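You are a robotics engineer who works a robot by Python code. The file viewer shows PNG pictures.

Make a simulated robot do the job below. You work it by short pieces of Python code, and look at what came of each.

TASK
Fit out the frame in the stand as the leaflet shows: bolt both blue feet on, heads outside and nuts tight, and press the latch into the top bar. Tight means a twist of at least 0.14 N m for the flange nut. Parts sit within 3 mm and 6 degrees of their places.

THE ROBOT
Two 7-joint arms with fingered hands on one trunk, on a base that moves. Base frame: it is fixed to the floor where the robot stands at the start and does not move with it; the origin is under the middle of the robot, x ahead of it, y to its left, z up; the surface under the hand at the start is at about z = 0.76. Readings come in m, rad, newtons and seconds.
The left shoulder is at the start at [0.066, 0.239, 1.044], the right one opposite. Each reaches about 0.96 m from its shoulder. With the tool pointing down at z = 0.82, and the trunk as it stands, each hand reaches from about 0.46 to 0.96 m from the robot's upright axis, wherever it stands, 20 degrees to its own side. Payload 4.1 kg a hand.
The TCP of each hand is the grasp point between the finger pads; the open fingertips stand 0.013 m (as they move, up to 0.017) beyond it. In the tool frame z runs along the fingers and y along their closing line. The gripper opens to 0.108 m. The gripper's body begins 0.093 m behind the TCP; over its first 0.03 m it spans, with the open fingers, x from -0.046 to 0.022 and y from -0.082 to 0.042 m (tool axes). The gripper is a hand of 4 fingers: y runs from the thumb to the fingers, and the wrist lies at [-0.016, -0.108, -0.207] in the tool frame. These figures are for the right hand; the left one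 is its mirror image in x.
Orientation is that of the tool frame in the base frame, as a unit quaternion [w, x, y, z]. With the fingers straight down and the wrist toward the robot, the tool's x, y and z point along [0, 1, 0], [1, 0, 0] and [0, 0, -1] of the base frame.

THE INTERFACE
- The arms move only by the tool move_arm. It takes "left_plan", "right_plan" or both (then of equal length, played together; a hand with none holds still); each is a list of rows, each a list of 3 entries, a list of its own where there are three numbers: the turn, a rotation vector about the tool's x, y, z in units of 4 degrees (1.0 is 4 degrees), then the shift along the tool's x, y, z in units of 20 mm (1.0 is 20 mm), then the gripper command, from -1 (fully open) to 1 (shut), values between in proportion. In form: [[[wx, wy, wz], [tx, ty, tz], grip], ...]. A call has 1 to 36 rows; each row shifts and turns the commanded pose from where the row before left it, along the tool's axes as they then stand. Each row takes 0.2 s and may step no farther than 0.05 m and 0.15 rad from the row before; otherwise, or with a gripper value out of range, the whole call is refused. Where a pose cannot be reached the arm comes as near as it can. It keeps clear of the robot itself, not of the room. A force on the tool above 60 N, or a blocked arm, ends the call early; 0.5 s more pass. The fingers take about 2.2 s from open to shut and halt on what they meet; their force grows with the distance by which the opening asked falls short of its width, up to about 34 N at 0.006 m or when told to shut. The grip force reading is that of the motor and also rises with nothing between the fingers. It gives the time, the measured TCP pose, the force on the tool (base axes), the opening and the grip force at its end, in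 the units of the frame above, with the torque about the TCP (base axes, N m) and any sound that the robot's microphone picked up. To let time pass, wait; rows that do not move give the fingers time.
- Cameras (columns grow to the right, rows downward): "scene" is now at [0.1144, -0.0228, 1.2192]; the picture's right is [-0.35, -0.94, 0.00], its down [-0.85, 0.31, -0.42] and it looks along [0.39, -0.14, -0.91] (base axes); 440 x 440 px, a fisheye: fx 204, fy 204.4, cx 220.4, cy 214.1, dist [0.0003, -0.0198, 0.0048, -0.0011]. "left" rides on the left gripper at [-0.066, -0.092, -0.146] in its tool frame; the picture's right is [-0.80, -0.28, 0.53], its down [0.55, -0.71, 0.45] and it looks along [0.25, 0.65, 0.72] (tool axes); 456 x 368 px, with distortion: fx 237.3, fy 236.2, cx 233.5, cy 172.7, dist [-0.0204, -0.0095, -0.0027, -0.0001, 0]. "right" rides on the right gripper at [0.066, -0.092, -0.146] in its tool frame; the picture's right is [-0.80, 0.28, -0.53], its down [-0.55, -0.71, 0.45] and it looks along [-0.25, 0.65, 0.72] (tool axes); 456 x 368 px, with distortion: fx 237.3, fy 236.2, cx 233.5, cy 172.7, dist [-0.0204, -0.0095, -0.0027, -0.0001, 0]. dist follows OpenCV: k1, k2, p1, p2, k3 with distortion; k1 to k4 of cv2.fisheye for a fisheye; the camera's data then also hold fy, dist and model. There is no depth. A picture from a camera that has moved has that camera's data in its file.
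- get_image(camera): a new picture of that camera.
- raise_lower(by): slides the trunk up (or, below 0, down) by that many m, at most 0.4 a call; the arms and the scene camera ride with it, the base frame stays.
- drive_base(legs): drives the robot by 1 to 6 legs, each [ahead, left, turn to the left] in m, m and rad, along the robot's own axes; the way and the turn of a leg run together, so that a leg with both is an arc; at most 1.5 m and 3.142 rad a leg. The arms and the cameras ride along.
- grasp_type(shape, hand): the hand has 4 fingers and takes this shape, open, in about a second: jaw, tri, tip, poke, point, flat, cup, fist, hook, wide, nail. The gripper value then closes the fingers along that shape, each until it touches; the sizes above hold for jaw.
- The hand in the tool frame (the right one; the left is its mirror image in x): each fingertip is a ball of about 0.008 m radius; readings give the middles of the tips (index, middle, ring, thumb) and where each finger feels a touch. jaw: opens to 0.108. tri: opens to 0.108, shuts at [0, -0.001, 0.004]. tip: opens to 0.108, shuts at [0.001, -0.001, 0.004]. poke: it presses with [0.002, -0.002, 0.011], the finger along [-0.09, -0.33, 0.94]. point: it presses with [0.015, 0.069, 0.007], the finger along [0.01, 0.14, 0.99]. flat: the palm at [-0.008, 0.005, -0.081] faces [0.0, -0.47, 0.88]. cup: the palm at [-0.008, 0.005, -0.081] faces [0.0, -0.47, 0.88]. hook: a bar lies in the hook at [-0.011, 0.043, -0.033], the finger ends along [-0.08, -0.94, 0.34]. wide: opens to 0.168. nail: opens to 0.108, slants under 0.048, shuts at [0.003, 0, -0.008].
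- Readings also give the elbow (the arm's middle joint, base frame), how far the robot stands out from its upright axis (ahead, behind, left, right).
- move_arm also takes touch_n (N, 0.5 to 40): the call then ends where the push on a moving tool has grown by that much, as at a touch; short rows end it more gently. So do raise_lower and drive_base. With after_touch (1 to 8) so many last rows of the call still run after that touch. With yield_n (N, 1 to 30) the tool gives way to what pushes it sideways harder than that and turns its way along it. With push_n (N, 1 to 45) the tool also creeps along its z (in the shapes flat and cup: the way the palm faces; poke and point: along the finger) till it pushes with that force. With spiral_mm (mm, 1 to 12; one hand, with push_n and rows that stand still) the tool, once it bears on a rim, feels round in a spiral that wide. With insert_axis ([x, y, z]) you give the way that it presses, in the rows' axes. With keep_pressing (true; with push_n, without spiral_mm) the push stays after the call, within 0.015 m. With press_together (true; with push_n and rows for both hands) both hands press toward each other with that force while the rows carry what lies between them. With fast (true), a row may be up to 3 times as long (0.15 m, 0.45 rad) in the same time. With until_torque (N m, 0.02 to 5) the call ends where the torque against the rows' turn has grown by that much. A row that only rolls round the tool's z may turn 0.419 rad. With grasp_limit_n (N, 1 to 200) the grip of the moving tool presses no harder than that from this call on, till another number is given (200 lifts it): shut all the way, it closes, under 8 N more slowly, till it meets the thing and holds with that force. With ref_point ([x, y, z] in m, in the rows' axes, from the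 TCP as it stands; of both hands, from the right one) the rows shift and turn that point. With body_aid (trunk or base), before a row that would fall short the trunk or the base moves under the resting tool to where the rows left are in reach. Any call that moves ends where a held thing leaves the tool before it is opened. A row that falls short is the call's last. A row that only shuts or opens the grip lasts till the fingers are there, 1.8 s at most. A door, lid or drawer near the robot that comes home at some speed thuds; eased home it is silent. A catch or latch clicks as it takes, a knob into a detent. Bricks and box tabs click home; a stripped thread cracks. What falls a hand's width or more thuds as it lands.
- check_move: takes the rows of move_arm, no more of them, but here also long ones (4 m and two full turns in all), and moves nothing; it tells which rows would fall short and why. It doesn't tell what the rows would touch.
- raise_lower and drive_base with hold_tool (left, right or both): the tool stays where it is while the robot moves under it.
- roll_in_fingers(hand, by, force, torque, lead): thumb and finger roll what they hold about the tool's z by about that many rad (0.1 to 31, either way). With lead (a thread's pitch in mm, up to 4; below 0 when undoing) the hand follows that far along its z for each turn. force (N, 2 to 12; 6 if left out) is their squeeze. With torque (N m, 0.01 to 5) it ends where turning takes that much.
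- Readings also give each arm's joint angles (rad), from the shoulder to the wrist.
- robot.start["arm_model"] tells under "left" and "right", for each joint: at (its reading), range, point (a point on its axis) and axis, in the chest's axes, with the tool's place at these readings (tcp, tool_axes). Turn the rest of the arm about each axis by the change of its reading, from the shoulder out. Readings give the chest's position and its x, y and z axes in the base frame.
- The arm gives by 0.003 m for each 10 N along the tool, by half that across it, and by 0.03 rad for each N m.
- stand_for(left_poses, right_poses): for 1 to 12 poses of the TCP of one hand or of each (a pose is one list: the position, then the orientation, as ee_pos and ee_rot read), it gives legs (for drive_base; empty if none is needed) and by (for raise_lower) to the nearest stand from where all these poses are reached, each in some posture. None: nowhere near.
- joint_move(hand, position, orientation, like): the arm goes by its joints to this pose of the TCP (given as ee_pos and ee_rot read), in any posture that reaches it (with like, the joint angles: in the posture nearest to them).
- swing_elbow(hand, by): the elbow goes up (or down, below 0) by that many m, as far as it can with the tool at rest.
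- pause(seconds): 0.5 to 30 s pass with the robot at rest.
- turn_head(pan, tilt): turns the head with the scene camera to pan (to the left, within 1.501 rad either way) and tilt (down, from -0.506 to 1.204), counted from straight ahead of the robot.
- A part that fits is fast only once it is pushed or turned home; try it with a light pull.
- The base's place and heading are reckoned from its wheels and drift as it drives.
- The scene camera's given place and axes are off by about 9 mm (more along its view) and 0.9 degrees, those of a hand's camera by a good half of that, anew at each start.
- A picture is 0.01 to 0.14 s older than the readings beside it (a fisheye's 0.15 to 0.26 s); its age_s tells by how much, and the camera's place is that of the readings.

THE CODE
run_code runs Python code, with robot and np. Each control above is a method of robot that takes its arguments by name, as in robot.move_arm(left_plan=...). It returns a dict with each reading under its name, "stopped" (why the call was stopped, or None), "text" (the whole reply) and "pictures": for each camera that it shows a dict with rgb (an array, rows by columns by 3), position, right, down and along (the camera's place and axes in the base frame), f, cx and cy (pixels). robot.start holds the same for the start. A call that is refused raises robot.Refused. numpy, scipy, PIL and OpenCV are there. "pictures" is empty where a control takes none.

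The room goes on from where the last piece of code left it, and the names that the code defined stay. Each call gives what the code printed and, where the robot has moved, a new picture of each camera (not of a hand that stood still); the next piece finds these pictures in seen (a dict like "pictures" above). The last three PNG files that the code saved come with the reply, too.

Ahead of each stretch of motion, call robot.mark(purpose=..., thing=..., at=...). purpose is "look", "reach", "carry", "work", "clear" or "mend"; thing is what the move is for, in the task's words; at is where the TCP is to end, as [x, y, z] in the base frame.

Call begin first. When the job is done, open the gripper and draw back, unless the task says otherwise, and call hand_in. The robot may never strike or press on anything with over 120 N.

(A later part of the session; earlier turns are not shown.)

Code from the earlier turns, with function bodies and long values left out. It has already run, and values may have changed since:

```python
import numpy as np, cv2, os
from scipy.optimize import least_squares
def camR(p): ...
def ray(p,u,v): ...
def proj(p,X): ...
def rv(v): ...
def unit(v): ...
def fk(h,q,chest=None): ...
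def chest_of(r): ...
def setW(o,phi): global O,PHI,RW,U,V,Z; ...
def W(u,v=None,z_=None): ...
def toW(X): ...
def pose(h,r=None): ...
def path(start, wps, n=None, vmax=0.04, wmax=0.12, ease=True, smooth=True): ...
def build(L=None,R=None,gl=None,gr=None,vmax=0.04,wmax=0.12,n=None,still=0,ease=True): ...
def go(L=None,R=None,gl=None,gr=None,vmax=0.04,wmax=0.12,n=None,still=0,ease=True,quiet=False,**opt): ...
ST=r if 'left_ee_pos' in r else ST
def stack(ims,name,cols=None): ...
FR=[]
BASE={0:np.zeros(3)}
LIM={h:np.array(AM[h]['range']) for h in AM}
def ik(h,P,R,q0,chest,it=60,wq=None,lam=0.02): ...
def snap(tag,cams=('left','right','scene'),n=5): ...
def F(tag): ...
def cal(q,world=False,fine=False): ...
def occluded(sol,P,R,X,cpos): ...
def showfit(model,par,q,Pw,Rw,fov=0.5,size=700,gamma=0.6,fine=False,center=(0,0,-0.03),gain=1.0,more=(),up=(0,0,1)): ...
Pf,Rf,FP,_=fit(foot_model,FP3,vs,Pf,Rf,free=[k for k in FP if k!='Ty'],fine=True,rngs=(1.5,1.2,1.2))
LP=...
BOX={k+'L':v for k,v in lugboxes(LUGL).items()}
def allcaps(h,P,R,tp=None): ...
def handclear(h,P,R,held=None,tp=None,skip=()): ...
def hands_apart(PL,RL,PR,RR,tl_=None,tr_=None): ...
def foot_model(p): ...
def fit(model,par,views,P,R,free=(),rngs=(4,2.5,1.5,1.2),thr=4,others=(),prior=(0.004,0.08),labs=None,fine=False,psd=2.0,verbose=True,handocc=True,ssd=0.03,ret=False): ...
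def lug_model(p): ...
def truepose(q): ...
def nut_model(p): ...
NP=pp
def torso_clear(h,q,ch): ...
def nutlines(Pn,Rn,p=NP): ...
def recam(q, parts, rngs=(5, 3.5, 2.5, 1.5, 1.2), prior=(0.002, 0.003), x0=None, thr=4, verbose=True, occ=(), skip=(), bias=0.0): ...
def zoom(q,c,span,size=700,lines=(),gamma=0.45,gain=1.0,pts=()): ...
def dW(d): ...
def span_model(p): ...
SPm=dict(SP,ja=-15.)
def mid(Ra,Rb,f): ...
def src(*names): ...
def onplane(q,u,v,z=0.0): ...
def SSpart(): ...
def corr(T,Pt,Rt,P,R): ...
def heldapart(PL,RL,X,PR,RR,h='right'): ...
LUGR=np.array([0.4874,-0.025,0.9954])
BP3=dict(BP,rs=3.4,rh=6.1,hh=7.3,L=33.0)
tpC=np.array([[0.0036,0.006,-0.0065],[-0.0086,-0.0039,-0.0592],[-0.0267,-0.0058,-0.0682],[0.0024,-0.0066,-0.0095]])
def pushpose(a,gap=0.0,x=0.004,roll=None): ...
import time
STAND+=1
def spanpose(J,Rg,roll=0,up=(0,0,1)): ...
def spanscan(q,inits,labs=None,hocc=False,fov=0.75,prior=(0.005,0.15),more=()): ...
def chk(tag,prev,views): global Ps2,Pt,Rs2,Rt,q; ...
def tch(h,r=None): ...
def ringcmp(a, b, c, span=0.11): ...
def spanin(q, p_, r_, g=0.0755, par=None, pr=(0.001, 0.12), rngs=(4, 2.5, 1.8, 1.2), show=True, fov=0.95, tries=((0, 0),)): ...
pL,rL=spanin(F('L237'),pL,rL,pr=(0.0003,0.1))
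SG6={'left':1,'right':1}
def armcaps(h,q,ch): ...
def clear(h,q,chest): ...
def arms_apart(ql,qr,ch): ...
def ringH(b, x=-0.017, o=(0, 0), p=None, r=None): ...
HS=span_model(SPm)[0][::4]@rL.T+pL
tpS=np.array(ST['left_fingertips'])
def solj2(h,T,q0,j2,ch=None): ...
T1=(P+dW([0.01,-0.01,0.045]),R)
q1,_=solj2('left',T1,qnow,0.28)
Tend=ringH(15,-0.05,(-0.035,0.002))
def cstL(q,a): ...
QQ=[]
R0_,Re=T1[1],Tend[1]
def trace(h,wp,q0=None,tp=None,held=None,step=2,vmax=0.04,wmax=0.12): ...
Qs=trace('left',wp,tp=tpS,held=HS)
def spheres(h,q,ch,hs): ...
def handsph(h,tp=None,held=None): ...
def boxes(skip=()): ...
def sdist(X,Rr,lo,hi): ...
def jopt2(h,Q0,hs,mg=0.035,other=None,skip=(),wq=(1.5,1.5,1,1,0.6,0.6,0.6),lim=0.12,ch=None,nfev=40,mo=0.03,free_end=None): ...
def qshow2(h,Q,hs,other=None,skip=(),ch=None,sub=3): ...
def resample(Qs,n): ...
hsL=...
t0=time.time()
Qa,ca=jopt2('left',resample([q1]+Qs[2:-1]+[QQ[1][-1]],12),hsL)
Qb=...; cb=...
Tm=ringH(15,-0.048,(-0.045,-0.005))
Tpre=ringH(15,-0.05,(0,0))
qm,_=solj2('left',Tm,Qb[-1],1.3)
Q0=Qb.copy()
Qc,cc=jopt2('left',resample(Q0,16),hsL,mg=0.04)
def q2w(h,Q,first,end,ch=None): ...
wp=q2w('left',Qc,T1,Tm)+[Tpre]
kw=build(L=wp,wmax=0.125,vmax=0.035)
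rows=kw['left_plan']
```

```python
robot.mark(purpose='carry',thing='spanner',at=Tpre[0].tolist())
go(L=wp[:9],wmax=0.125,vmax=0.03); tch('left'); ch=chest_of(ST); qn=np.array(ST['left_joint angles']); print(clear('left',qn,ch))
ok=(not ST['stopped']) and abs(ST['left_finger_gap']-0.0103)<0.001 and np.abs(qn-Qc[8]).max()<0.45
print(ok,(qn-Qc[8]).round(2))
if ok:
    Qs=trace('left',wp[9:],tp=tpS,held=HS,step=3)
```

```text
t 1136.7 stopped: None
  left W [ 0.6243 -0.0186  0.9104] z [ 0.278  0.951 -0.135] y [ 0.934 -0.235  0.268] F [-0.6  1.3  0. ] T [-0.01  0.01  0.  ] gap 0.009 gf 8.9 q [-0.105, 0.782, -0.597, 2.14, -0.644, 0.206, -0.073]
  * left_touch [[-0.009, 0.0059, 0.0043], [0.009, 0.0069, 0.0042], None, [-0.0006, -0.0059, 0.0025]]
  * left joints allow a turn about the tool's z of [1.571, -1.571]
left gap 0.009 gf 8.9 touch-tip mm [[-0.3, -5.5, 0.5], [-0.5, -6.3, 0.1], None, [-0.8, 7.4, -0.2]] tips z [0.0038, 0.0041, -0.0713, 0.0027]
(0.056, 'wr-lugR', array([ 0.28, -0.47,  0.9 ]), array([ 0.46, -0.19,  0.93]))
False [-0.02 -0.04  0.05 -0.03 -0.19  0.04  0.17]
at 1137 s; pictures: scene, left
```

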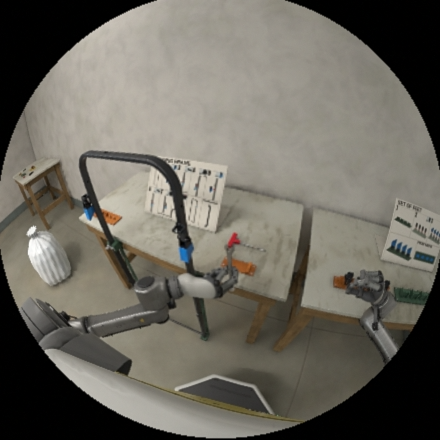

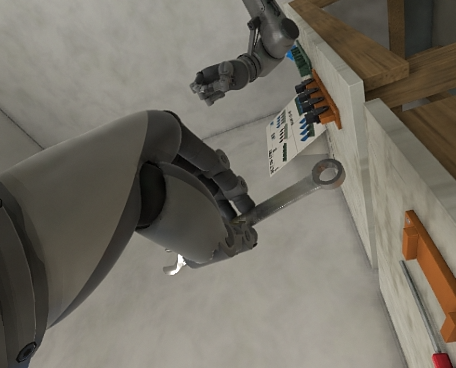

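```python
snap('238',cams=('left',),n=5)
pL,rL=spanin(F('L238'),pL,rL,pr=(0.0003,0.1),tries=((0,0),(0,12),(0,-12)))
Qs=trace('left',wp[9:],tp=tpS,held=HS,step=3)
```

```text
L238 score 97 grip [-0.5 -0.9  4.2] ring [-75.8  -5.3   2.4] axis [0.998 0.058 0.024] normal [ 0.026 -0.04  -0.999]
0 [ 0.622 -0.023  0.913] [-0.11  0.79 -0.58  2.13 -0.64  0.26 -0.1 ] 0.0 (0.053, 'wr-lugR') (0.0453, 'wrist-footR') 0.21
3 [ 0.605 -0.054  0.928] [-0.15  0.86 -0.48  2.08 -0.66  0.58 -0.27] 0.0 (0.052, 'wr-lugR') (0.0427, 'th0-footR') 0.23
6 [ 0.581 -0.088  0.944] [-0.16  0.95 -0.39  2.04 -0.66  0.88 -0.47] 0.0 (0.059, 'wr-lugR') (0.0395, 'th0-footR') 0.22
9 [ 0.551 -0.122  0.959] [-0.16  1.05 -0.3   1.99 -0.69  1.15 -0.66] 0.0 (0.074, 'wr-lugR') (0.0459, 'held-footR') 0.21
12 [ 0.515 -0.15   0.975] [-0.14  1.16 -0.22  1.95 -0.74  1.38 -0.87] 0.0 (0.092, 'wr-lugR') (0.0376, 'held-footR') 0.2
15 [ 0.471 -0.152  0.992] [-0.11  1.25 -0.11  1.88 -0.82  1.53 -1.09] 0.0 (0.105, 'wr-lugR') (0.0273, 'held-footR') 0.23
18 [ 0.435 -0.115  1.011] [ 0.04  1.3  -0.11  1.76 -0.89  1.62 -1.23] 0.0 (0.073, 'wr-top') (0.0232, 'held-sleeveR') 0.28
19 [ 0.434 -0.098  1.013] [ 0.11  1.28 -0.16  1.72 -0.89  1.64 -1.22] 0.0 (0.059, 'wr-top') (0.0133, 'held-sleeveR') 0.29
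at 1139 s; pictures: a.png
```

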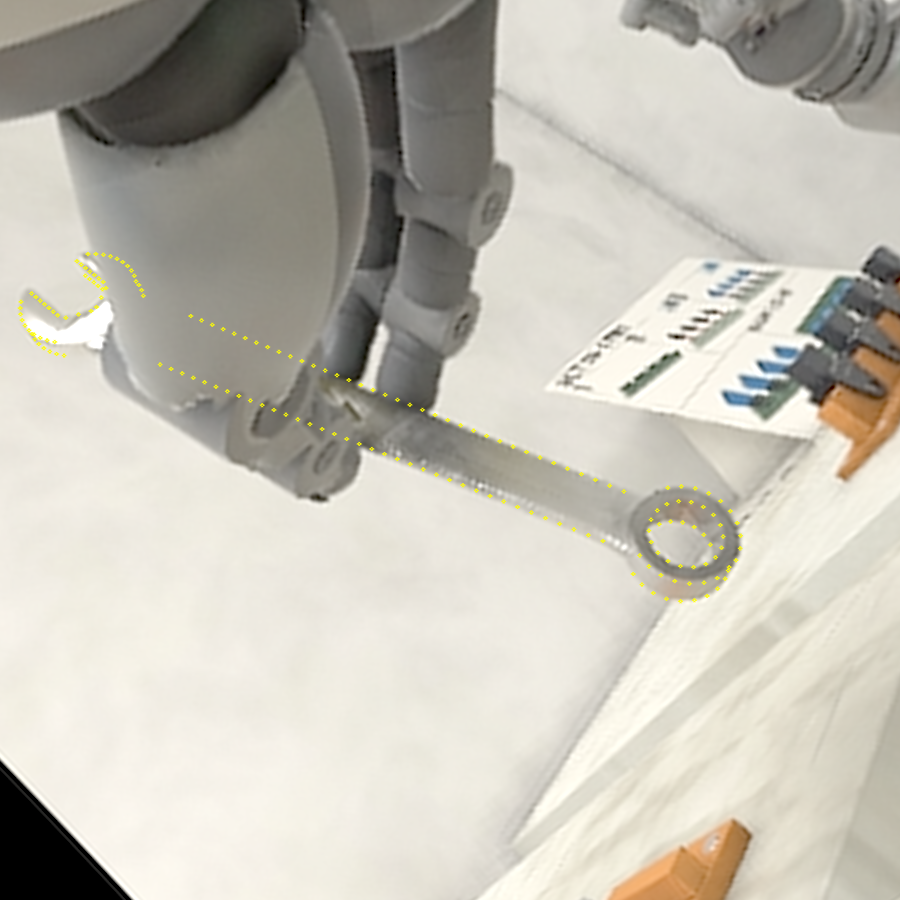

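```python
Tb=pushpose(-3,gap=0.004); Tb0=(Tb[0]+dW([0.055,0.003,0.003]),Tb[1])
wr=[(W(0.75,-0.005,0.975),mid(pose('right')[1],Tb[1],0.5)),Tb0]
Tpre=ringH(15,-0.05,(0,0)); wl=wp[9:-1]+[Tpre]
n=21; a=path(pose('left'),wl,n,0.035,0.125); b=path(pose('right'),wr,n,0.035,0.125)
dmin=min((hands_apart(*x,*y,tl_=tpS,tr_=tpC)[0],heldapart(*x,HS,*y)) for x,y in zip(a,b)); print(dmin)
Qr=trace('right',wr,tp=tpC,step=4)
kw=build(L=wl,R=wr,vmax=0.035,wmax=0.125,n=n); ck=robot.check_move(**kw)['text']; print(ck)
if dmin[0]>0.03 and 'every row' in ck:
    robot.mark(purpose='carry',thing='spanner',at=Tpre[0].tolist())
    go(L=wl,R=wr,vmax=0.035,wmax=0.125,n=n,still=1); tch('left')
    ch=chest_of(ST); print(clear('left',np.array(ST['left_joint angles']),ch),clear('right',np.array(ST['right_joint angles']),ch))
```

```text
(0.1332, 0.1004)
0 [ 0.933 -0.02   0.986] [ 0.21  0.79 -0.58  1.63 -0.06  1.34  0.99] 0.0 (0.048, 'j6-bench') (0.0716, 'wrist-bench') 0.27
4 [ 0.783 -0.008  0.977] [ 0.32  0.55 -0.72  1.63 -0.16  1.09  0.93] 0.0 (0.04, 'j6-bench') (0.06, 'wrist-bench') 0.25
8 [0.628 0.008 0.962] [ 0.45  0.25 -0.84  1.43 -0.2   0.95  0.82] 0.0 (0.029, 'j6-bench') (0.0428, 'wrist-bench') 0.18
11 [0.538 0.018 0.952] [ 0.53  0.07 -0.88  1.22 -0.19  0.94  0.74] 0.0 (0.023, 'j6-bench') (0.0325, 'wrist-bench') 0.14
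every row is in reach
left fingertips at the last pose, as now bent (base frame): [[0.809, 0.8, 0.998], [0.811, 0.783, 1.003], [0.738, 0.759, 1.021], [0.806, 0.799, 1.025]]
right fingertips at the last pose, as now bent (base frame): [[0.898, 0.924, 0.957], [0.951, 0.946, 0.949], [0.956, 0.965, 0.949], [0.9, 0.926, 0.947]]
t 1146.5 stopped: None
  left W [ 0.431  -0.0963  1.0113] z [ 0.999 -0.018  0.049] y [ 0.041 -0.311 -0.95 ] F [-0.6  0.3 -0.5] T [ 0.01 -0.   -0.02] gap 0.0101 gf 9.0 q [0.098, 1.257, -0.136, 1.707, -0.881, 1.651, -1.243]
  right W [0.5398 0.0193 0.952 ] z [-1.     0.008  0.001] y [-0.    -0.077  0.997] F [ 0.2 -1.3 -0.3] T [-0.01 -0.02  0.01] gap 0.0002 gf 9.4 q [0.531, 0.08, -0.885, 1.237, -0.173, 0.935, 0.731]
  * left_touch [[-0.0096, 0.0057, 0.0038], [0.0099, 0.0063, 0.0043], None, [-0.0005, -0.0066, 0.0029]]
  * left joints allow a turn about the tool's z of [2.094, -1.396]
  * right joints allow a turn about the tool's z of [1.745, -4.014]
left gap 0.0101 gf 9.0 touch-tip mm [[-0.4, -6.2, -0.3], [-0.7, -7.0, 0.3], None, [-0.7, 6.7, 0.2]] tips z [0.0041, 0.004, -0.0713, 0.0027]
(0.066, 'j6-top', array([ 0.17, -0.4 ,  1.06]), array([ 0.22, -0.08,  1.11])) (0.024, 'j6-bench', array([ 0.98, -0.2 ,  0.86]), array([0.75, 0.04, 0.85]))
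at 1146 s; pictures: scene, right, left
```

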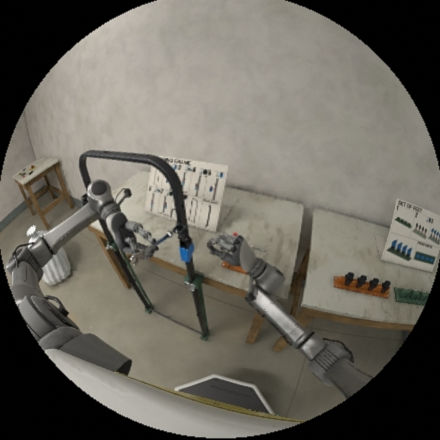

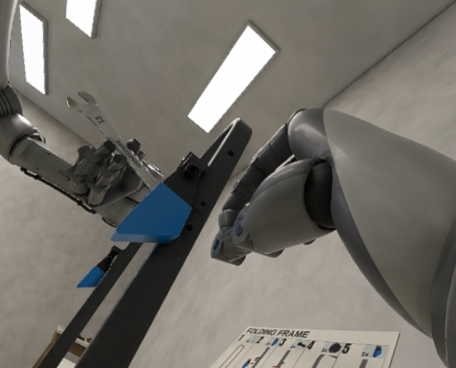

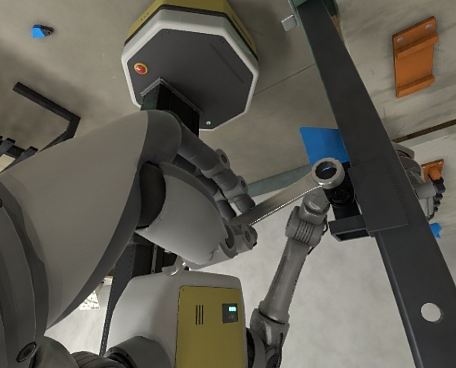

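```python
snap('239',n=8); q=F('L239'); qr=F('R239')
print('floor thing',onplane(q,42,32,0.02).round(2),onplane(q,45,115,0.02).round(2))
lugRpart=[(lug_model,dict(LP,sx=-1.),W(LUGR),RW)]
PfR,RfR=W(LUGR+[-0.0004,0.001,-0.0032]),RW@rv([np.radians(-6.2),0,0])
def spw(q,p=None,r=None):
    Pt,Rt=truepose(q); return Pt+Rt@(pL if p is None else p),Rt@(rL if r is None else r)
partsR=lugRpart+[(foot_model,FP,PfR,RfR)]
recam(q,partsR,rngs=(7,5,3.5,2.5,1.5,1.2),prior=(0.003,0.004),occ=[(span_model(SPm)[3],*spw(q))])
recam(qr,partsR,rngs=(7,5,3.5,2.5,1.5,1.2),prior=(0.003,0.004))
im0=cv2.resize(np.clip((q['rgb'][0:190,0:190]/255.)**0.6*255,0,255).astype(np.uint8),(750,750),interpolation=cv2.INTER_CUBIC)
stack([showfit(foot_model,FP,q,PfR,RfR,0.55,750,center=(0,0.005,-0.01),more=lugRpart,fine=True,gamma=0.45),showfit(foot_model,FP,qr,PfR,RfR,0.55,750,center=(0,0.005,-0.02),more=lugRpart,fine=True,gamma=0.45),zoom(q,W(LUGR+[-0.02,0,-0.004]),0.06,size=750,gamma=0.4,gain=1.2),im0],'a.png',2)
```

```text
floor thing [ 0.32 -0.95  0.02] [ 0.55 -1.47  0.02]
n 146 rms 0.3 TCP err W mm [ 7.7 -2.6 -4.1] rot mrad [ 1.3 -5.2  5.3]
n 177 rms 0.29 TCP err W mm [-2.  -0.9  1.5] rot mrad [18.8 -0.7  3. ]
at 1149 s; pictures: a.png
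```

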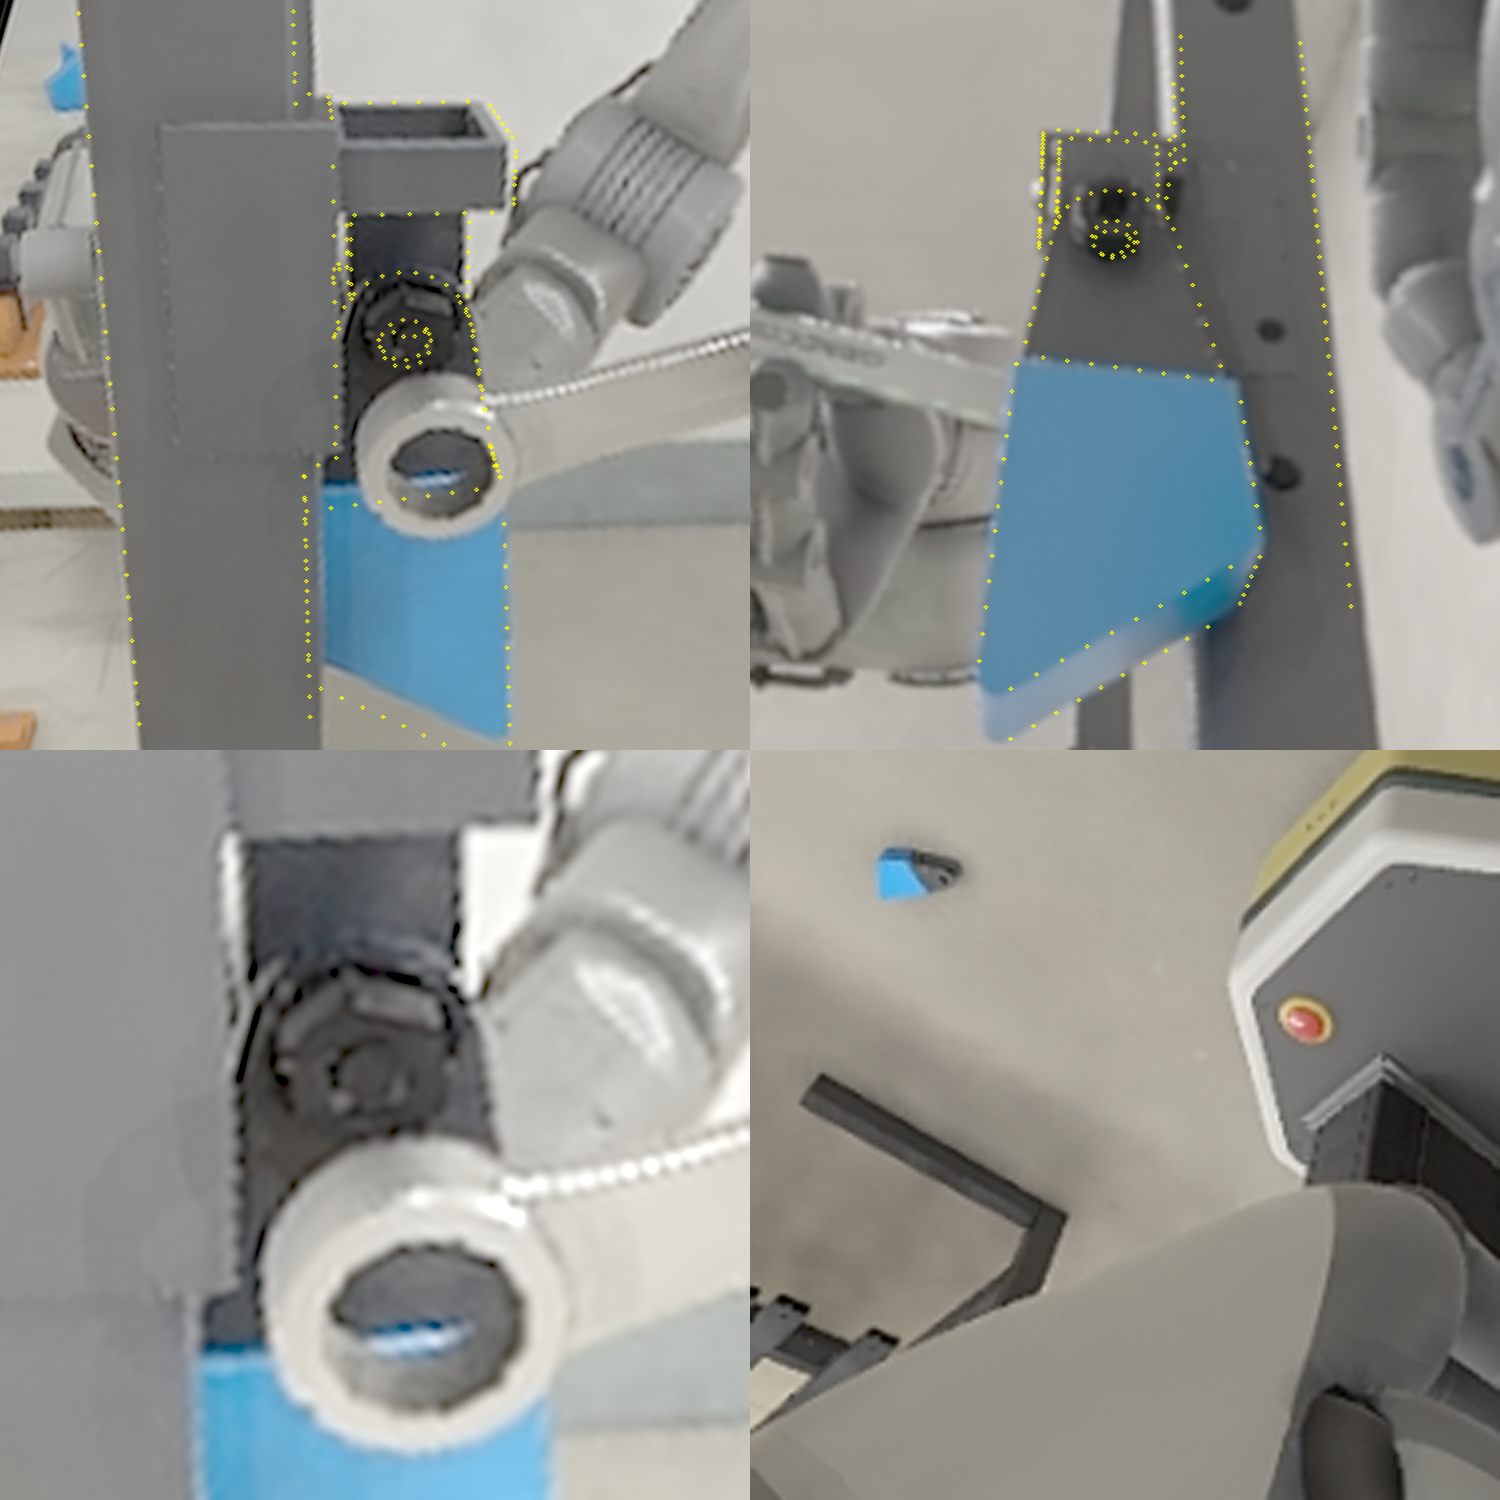

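```python
Xf=W(onplane(q,42,32,0.02)); print('start stand in W',toW([0,0,0]))
cand=[]
for f_ in FR:
    try:
        c=cal(f_,world=False); 
        b=BASE[f_['stand']]; bn=BASE[STAND]
        d=Xf-c['position']; 
        if d@c['along']/np.linalg.norm(d)<0.45: continue
        uv=np.ravel(proj(c,Xf[None])); H_,W_=f_['rgb'].shape[:2]
        if 10<uv[0]<W_-10 and 10<uv[1]<H_-10:
            x0,y0=int(uv[0]),int(uv[1]); pt=f_['rgb'][max(0,y0-30):y0+30,max(0,x0-30):x0+30].astype(float)
            bl=((pt[...,2]-pt[...,0])>50).sum(); cand.append((f_['tag'],f_['stand'],uv.round(0).tolist(),int(bl)))
    except Exception as e: pass
print(len(FR),cand)
```

```text
start stand in W [-0.4988 -0.739   0.    ]
498 [('L41', 2, [212.0, 30.0], 63), ('L43', 2, [56.0, 239.0], 0), ('L52', 2, [13.0, 340.0], 0), ('L53', 2, [21.0, 326.0], 0), ('L54', 2, [20.0, 327.0], 0), ('R123', 3, [36.0, 94.0], 0), ('R124', 3, [11.0, 91.0], 0), ('R125', 3, [15.0, 99.0], 0), ('R150', 5, [220.0, 124.0], 43), ('R151', 5, [299.0, 33.0], 57), ('R152', 5, [334.0, 22.0], 40), ('R153', 5, [340.0, 17.0], 50), ('R154', 5, [340.0, 16.0], 45), ('R155', 5, [334.0, 23.0], 43), ('R156', 5, [334.0, 23.0], 42), ('R157', 5, [228.0, 135.0], 34), ('R180', 5, [303.0, 20.0], 0), ('L239', 6, [44.0, 32.0], 123)]
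at 1149 s; pictures: none, as the robot has not moved
```

```python
ims=[]
for tag,uv in(('L41',(212,30)),('R150',(220,124)),('R157',(228,135)),('L239',(44,32))):
    f_=F(tag); x0,y0=uv; pt=f_['rgb'][max(0,y0-30):y0+30,max(0,x0-30):x0+30].astype(float); m=(pt[...,2]-pt[...,0])>50; yy,xx=np.nonzero(m)
    c=cal(f_,world=True); px=(xx.mean()+max(0,x0-30),yy.mean()+max(0,y0-30)); d=ray(f_,*px); X=f_['position']+d*(0.02-f_['position'][2])/d[2]
    b=BASE[f_['stand']]; Xw=rv([0,0,b[2]])@X+[b[0],b[1],0]; b=BASE[STAND]; print(tag,f_['st']['t'],toW(rv([0,0,-b[2]])@(Xw-[b[0],b[1],0])).round(3))
    ims.append(cv2.resize(np.clip((f_['rgb']/255.)**0.7*255,0,255).astype(np.uint8),None,fx=1.4,fy=1.4))
stack(ims,'a.png',2)
```

```text
L41 178.8 [ 0.288 -0.953  0.02 ]
R150 648.2 [ 0.307 -0.98   0.02 ]
R157 679.4 [ 0.31  -0.981  0.02 ]
L239 1146.5 [ 0.307 -0.963  0.02 ]
at 1149 s; pictures: a.png
```

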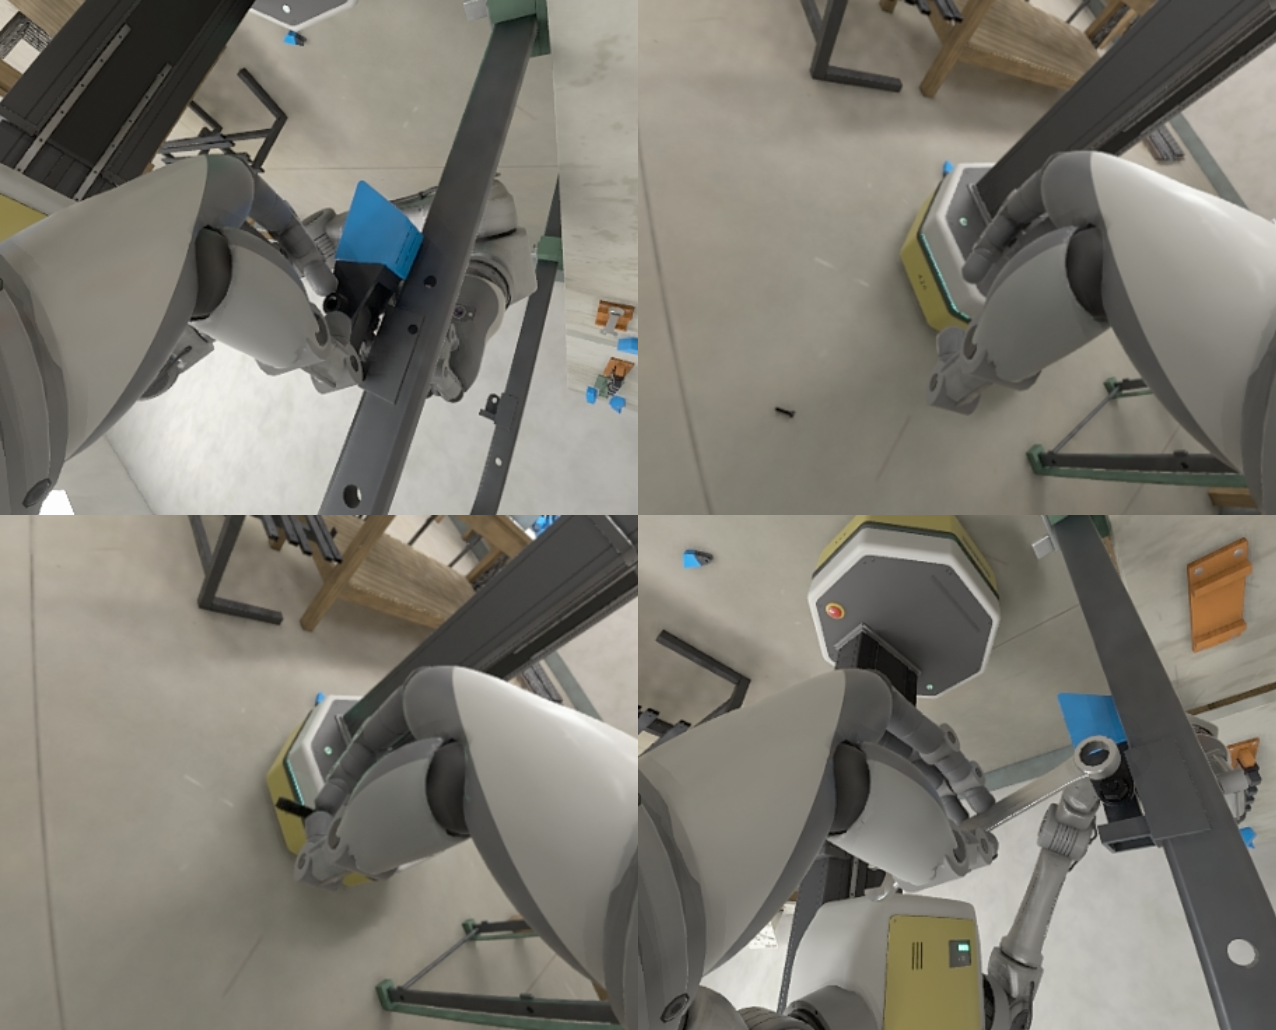

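```python
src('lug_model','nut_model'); print(NP,LP,BP3)
for x0 in (None,):
    recam(q,lugRpart+SSpart(),rngs=(7,5,3.5,2.5,1.5,1.2),prior=(0.003,0.004),occ=[(span_model(SPm)[3],*spw(dict(q,e=np.zeros(6)))),(foot_model(FP)[3],PfR,RfR)],x0=x0)
e1=q['e'].copy()
recam(q,partsR+SSpart(),rngs=(2.5,1.5,1.2),prior=(0.003,0.004),occ=[(span_model(SPm)[3],*spw(q))],x0=e1)
stack([showfit(foot_model,FP,q,PfR,RfR,0.55,750,center=(0,0.005,-0.01),more=lugRpart,fine=True,gamma=0.45),showfit(*SSpart()[0][:2],q,*SSpart()[0][2:],0.45,750,center=(0,0,0),fine=True)],'a.png',2)
```

```text
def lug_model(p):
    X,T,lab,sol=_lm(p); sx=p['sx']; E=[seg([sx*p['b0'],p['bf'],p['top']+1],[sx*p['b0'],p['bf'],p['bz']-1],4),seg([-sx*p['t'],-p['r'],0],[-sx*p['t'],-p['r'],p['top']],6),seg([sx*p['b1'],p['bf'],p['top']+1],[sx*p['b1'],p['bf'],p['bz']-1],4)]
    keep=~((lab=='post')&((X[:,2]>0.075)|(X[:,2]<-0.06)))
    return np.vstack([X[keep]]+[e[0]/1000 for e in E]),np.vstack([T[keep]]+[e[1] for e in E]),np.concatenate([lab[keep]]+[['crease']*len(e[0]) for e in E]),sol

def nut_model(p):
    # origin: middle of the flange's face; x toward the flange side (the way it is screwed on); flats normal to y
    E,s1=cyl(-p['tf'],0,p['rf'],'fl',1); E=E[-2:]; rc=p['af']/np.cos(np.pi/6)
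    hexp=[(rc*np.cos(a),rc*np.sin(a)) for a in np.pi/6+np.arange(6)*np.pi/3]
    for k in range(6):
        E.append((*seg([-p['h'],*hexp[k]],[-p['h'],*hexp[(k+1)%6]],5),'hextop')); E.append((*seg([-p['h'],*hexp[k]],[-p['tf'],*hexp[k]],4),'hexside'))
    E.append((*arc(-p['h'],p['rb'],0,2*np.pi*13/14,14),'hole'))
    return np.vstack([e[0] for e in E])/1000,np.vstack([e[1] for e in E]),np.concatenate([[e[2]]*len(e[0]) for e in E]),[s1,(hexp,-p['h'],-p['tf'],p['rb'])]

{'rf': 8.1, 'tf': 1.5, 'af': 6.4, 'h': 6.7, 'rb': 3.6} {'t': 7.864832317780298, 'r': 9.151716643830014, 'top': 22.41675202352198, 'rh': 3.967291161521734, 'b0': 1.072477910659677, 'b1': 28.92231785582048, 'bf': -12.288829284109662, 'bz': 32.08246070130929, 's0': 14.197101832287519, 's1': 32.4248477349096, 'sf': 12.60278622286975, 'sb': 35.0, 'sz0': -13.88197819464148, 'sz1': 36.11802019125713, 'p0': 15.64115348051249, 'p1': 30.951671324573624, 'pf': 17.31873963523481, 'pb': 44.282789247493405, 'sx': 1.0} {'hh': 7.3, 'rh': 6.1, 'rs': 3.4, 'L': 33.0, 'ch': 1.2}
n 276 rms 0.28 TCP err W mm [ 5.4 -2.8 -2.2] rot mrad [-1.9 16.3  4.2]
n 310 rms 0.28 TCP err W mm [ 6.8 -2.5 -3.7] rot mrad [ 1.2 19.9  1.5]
at 1149 s; pictures: a.png
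```

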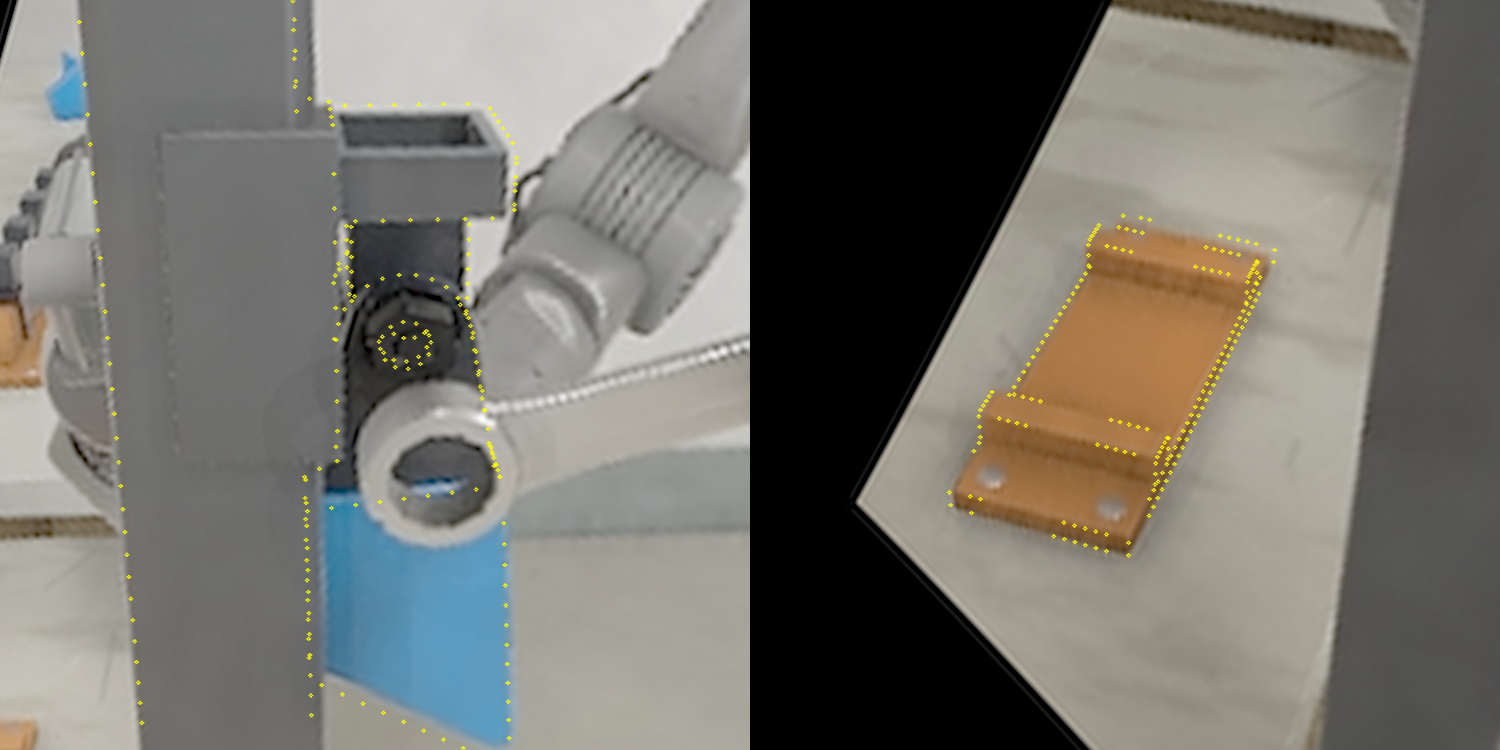

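```python
print(set(lug_model(dict(LP,sx=-1.))[2]),set(foot_model(FP)[2]))
best=[]
for sh in(-0.004,0,0.004):
    q['e']=np.zeros(6); c0=cal(q,fine=True); 
    # start shifted along the view
    q['e']=np.r_[1e-3,0,0,0,0,0]; dx=(cal(q,fine=True)['position']-c0['position'])*1e3
    ray_=unit(W(LUGR)-c0['position']); x0=np.r_[(ray_ if abs(dx[0]-1)<1e-3 else camR(c0).T@ray_)*sh,0,0,0]
    cst_=recam(q,partsR+SSpart(),rngs=(5,3.5,2.5,1.5,1.2),prior=(0.003,0.004),occ=[(span_model(SPm)[3],*spw(dict(q,e=x0)))],x0=x0,skip=('post','hole')); best.append((cst_,q['e'].copy()))
print([b[0] for b in best]); q['e']=min(best,key=lambda b:b[0])[1]
stack([showfit(foot_model,FP,q,PfR,RfR,0.55,750,center=(0,0.005,-0.01),more=lugRpart,fine=True,gamma=0.45),showfit(*SSpart()[0][:2],q,*SSpart()[0][2:],0.45,750,center=(0,0,0),fine=True)],'a.png',2)
```

```text
{np.str_('sleeve'), np.str_('lug'), np.str_('crease'), np.str_('tube'), np.str_('hole'), np.str_('post')} {np.str_('bluetip'), np.str_('forkout'), np.str_('forkin'), np.str_('holein'), np.str_('holeout'), np.str_('slot'), np.str_('blue')}
n 281 rms 0.26 TCP err W mm [-2.8 -0.5 -0.9] rot mrad [-5.2  3.4 -9.2]
n 282 rms 0.26 TCP err W mm [-2.8 -0.6 -1. ] rot mrad [-5.2  3.5 -9.1]
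n 286 rms 0.26 TCP err W mm [-2.8 -0.6 -0.9] rot mrad [-5.3  3.4 -9.1]
[np.float64(104.1104294313013), np.float64(104.26504731811372), np.float64(107.1332108911163)]
at 1149 s; pictures: a.png
```

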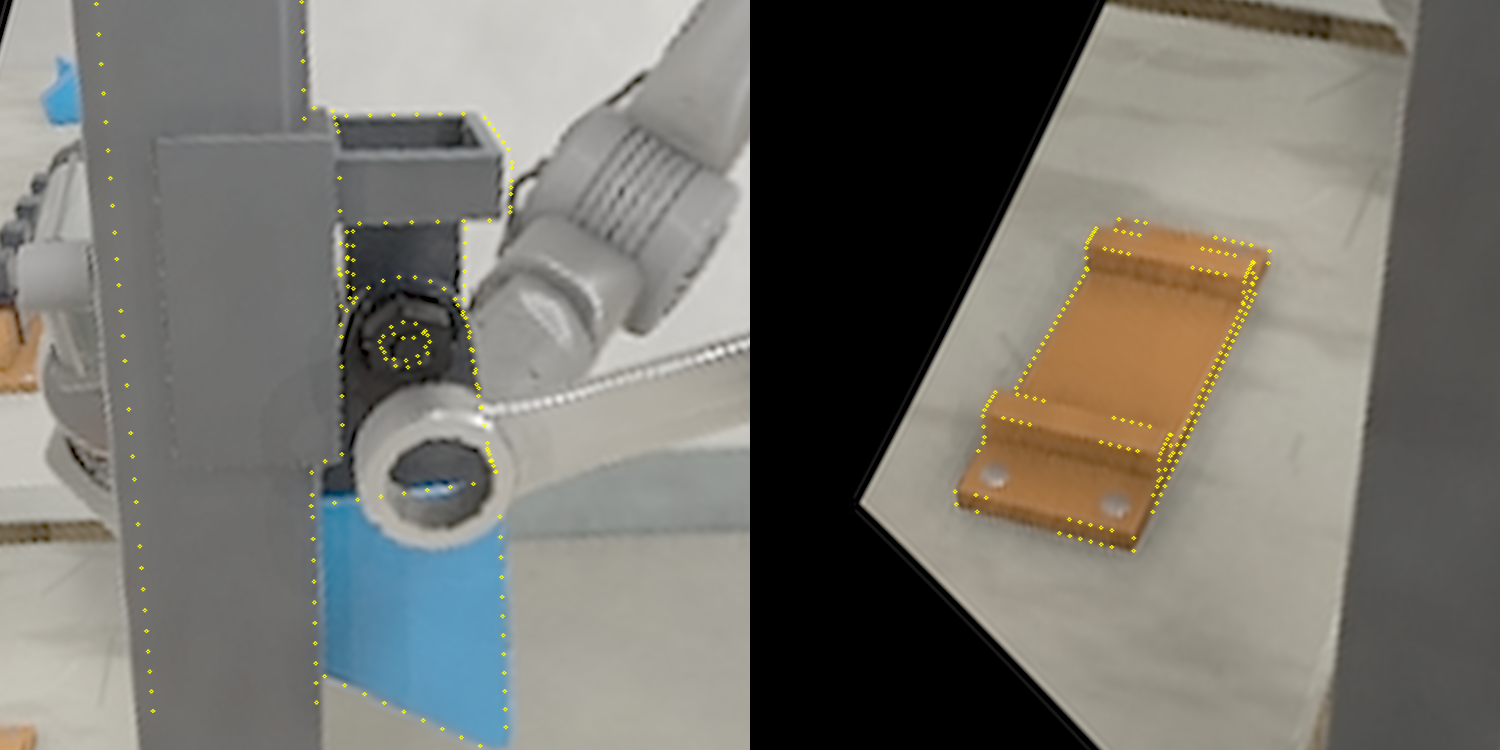

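```python
def nutpose(e,o=(0.0005,-0.002),x=-0.0134):
    # e: a corner points e deg above the horizontal front
    e=np.radians(e); zc=np.array([0,-np.cos(e),np.sin(e)]); x_=np.array([1.,0,0]); return W(LUGR+[x,o[0],o[1]]),RW@np.c_[x_,np.cross(zc,x_),zc]
res=[]
for e in(20,35,50,65):
    P0_,R0_=nutpose(e)
    P_,R_,_,ob=fit(nut_model,NP,[(q,None)],P0_,R0_,fine=True,verbose=False,prior=(np.array([0.0002,0.001,0.001]) if False else 0.0007,np.array([0.3,0.02,0.02])),rngs=(2.5,1.8,1.2,1.0),ssd=0.01,thr=1.5,others=[(span_model(SPm)[3],*spw(q))],handocc=False)
    zc=RW.T@R_[:,2]; res.append((float(np.sum(ob[0][3])),P_,R_)); print(e,round(res[-1][0],1),((toW(P_)-LUGR)*1000).round(1),round(np.degrees(np.arctan2(zc[2],-zc[1])),1))
_,Pn,Rn=max(res,key=lambda x:x[0])
cN=W(LUGR+[-0.018,0.0005,-0.002])
stack([zoom(q,cN,0.035,size=750,gamma=0.4,gain=1.8,lines=nutlines(Pn,Rn)),zoom(q,cN,0.035,size=750,gamma=0.4,gain=1.8)],'a.png')
pL,rL=spanin(q,pL,rL,pr=(0.0003,0.1),show=False,tries=((0,0),(0,8),(0,-8)))
P_,R_=spw(q); zl=RW.T@R_[:,2]; print('ring rel lug',((toW(P_+R_@[0,0,-0.151])-LUGR)*1000).round(1),'b',np.degrees(np.arctan2(zl[2],-zl[1])),'normal',RW.T@R_[:,0])
```

```text
20 11.0 [-13.6   0.1  -2.3] 20.1
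35 11.0 [-13.5   0.8  -2.4] 32.7
50 15.3 [-13.7   0.8  -2.5] 34.3
65 14.0 [-13.2   0.5  -2. ] 62.2
L239 score 96 grip [-0.3 -0.7  4. ] ring [-75.7  -4.3   2.3] axis [0.999 0.048 0.023] normal [ 0.022  0.038 -0.999]
ring rel lug [-54.    1.3  -4.7] b 15.632142455461178 normal [-0.9972 -0.0053 -0.0747]
at 1149 s; pictures: a.png
```

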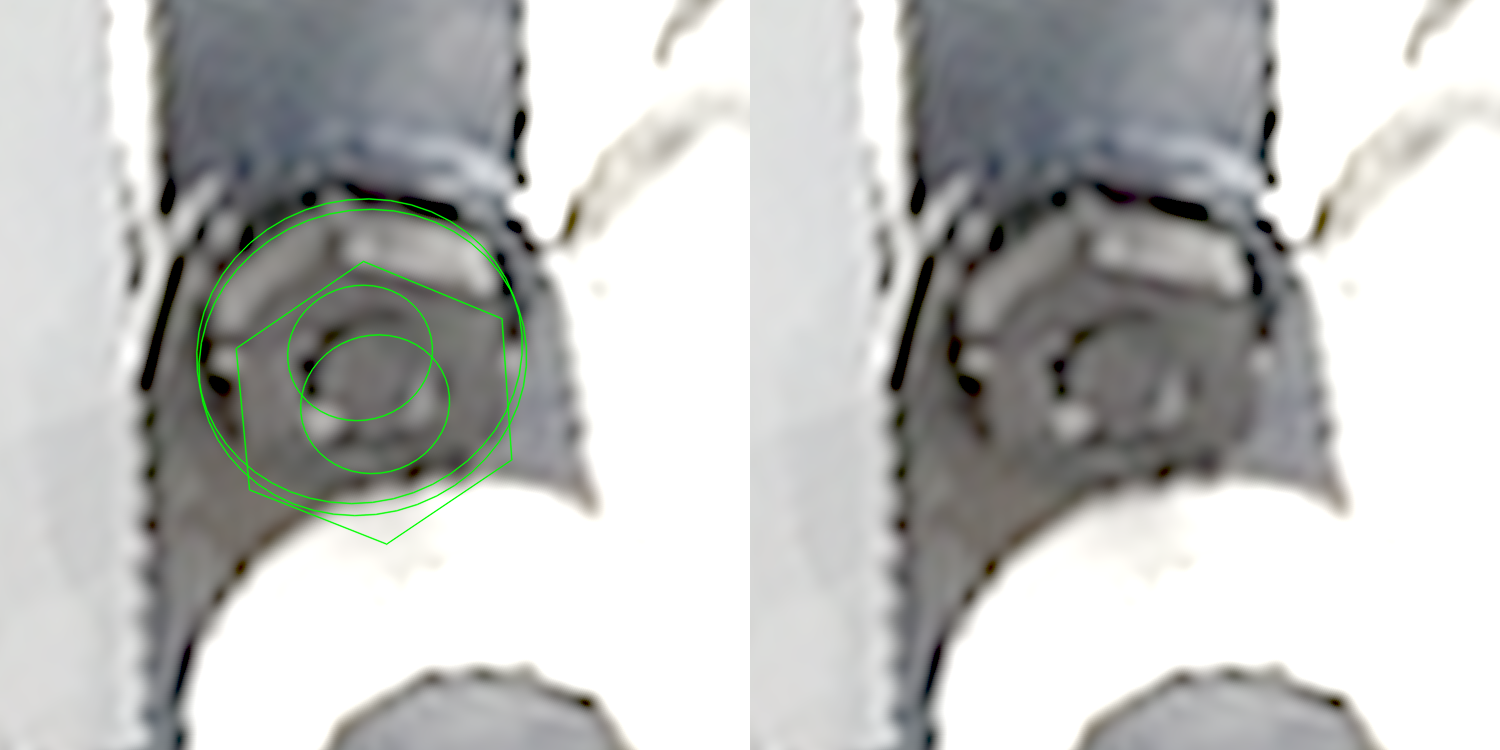

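```python
recam(qr,partsR,rngs=(7,5,3.5,2.5,1.5,1.2),prior=(0.003,0.004),skip=('post','hole'))
ax=unit(np.array([0.998,0.055,0.02])); nn=unit(np.array([0.02,0,-1.])-ax*(ax@[0.02,0,-1.])); rL=np.c_[nn,np.cross(ax,nn),ax]; pL=np.array([-0.0757,-0.0046,0.0024])+0.151*ax
Pt,Rt=truepose(q); P,R=pose('left'); oN=(0.0006,0.0003)
TL=corr(ringH(9,-0.028,oN),Pt,Rt,P,R); TL0=corr(ringH(9,-0.038,oN),Pt,Rt,P,R)
Ptr,Rtr=truepose(qr); Pr_,Rr_=pose('right')
Tb=pushpose(-6,gap=0.003,roll=-1.65); TR=(Tb[0]-(Ptr-Pr_),Tb[1]); print(toW(TL[0]),toW(TR[0]))
robot.mark(purpose='work',thing='right flange nut',at=ringH(9)[0].tolist())
go(L=[TL0,TL],R=[(TR[0]+dW([0.015,0.002,0]),TR[1]),TR],n=8,still=1,touch_n=4)
snap('240',cams=('left','right'),n=8); q=F('L240'); qr=F('R240')
def ringlook(q,e=39,x0=None,span=0.04,cam=True):
    global pL,rL
    if cam: recam(q,partsR+SSpart(),rngs=(4,2.5,1.5,1.2),prior=(0.003,0.004),occ=[(span_model(SPm)[3],*spw(dict(q,e=x0)))],x0=x0,skip=('post','hole','holein','holeout'))
    p_,r_=spanin(q,pL,rL,pr=(0.0003,np.array([0.05,0.05,0.01])),show=False,rngs=(3,2,1.5,1.2))
    P_,R_=spw(q,p_,r_); zl=RW.T@R_[:,2]; Pr=P_+R_@[0,0,-0.151]; print('ring rel lug',((toW(Pr)-LUGR)*1000).round(1),'b',np.degrees(np.arctan2(zl[2],-zl[1])).round(1),'normal',(RW.T@R_[:,0]).round(3))
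    X=span_model(SPm); Xw=X[0]@R_.T+P_; ok=~occluded(X[3],P_,R_,Xw,cal(q,fine=True)['position']); cN=W(LUGR+[-0.022,0.0005,-0.002])
    stack([zoom(q,cN,span,size=750,gamma=0.45,gain=1.3,lines=nutlines(*nutpose(e,(0.0011,-0.0017),-0.0138)),pts=[(x,0) for x in Xw[ok]]),zoom(q,cN,span,size=750,gamma=0.45,gain=1.3)],'a.png'); return p_,r_
ringlook(q,x0=F('L239')['e']); tch('left')
```

```text
n 145 rms 0.27 TCP err W mm [-0.9 -1.1  0.9] rot mrad [17.1  0.8  1.3]
[ 0.4583 -0.0983  1.0061] [0.4843 0.0125 0.9466]
t 1152.1 stopped: None
  left W [ 0.4581 -0.0989  1.0077] z [ 1.    -0.011  0.007] y [ 0.004 -0.208 -0.978] F [-0.4 -0.3  0.4] T [0.   0.02 0.03] gap 0.0101 gf 8.9 q [0.075, 1.241, -0.105, 1.817, -0.953, 1.545, -1.23]
  right W [0.4836 0.0106 0.946 ] z [-1.     0.007  0.001] y [ 0.001 -0.08   0.997] F [-0.3 -0.7  0.2] T [-0.03  0.02 -0.03] gap 0.0002 gf 9.8 q [0.581, -0.028, -0.93, 1.115, -0.131, 0.932, 0.651]
  * left_touch [[-0.0092, 0.0061, 0.0041], [0.0104, 0.0067, 0.0049], None, [0.0003, -0.0068, 0.0036]]
  * left joints allow a turn about the tool's z of [2.094, -5.236]
  * right joints allow a turn about the tool's z of [0.873, -3.84]
n 314 rms 0.24 TCP err W mm [-2.   0.4 -1.2] rot mrad [ -4.4   3.  -10.6]
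L240 score 93 grip [-0.2 -0.6  4. ] ring [-75.6  -4.    2.7] axis [0.999 0.046 0.017] normal [ 0.017  0.005 -1.   ]
ring rel lug [-27.    1.1  -1. ] b 9.6 normal [-1.     0.004 -0.005]
left gap 0.0101 gf 8.9 touch-tip mm [[0.0, -5.8, 0.0], [-0.2, -6.6, 0.9], None, [0.1, 6.5, 0.9]] tips z [0.0041, 0.004, -0.0713, 0.0027]
at 1152 s; pictures: scene, right, left, a.png
```

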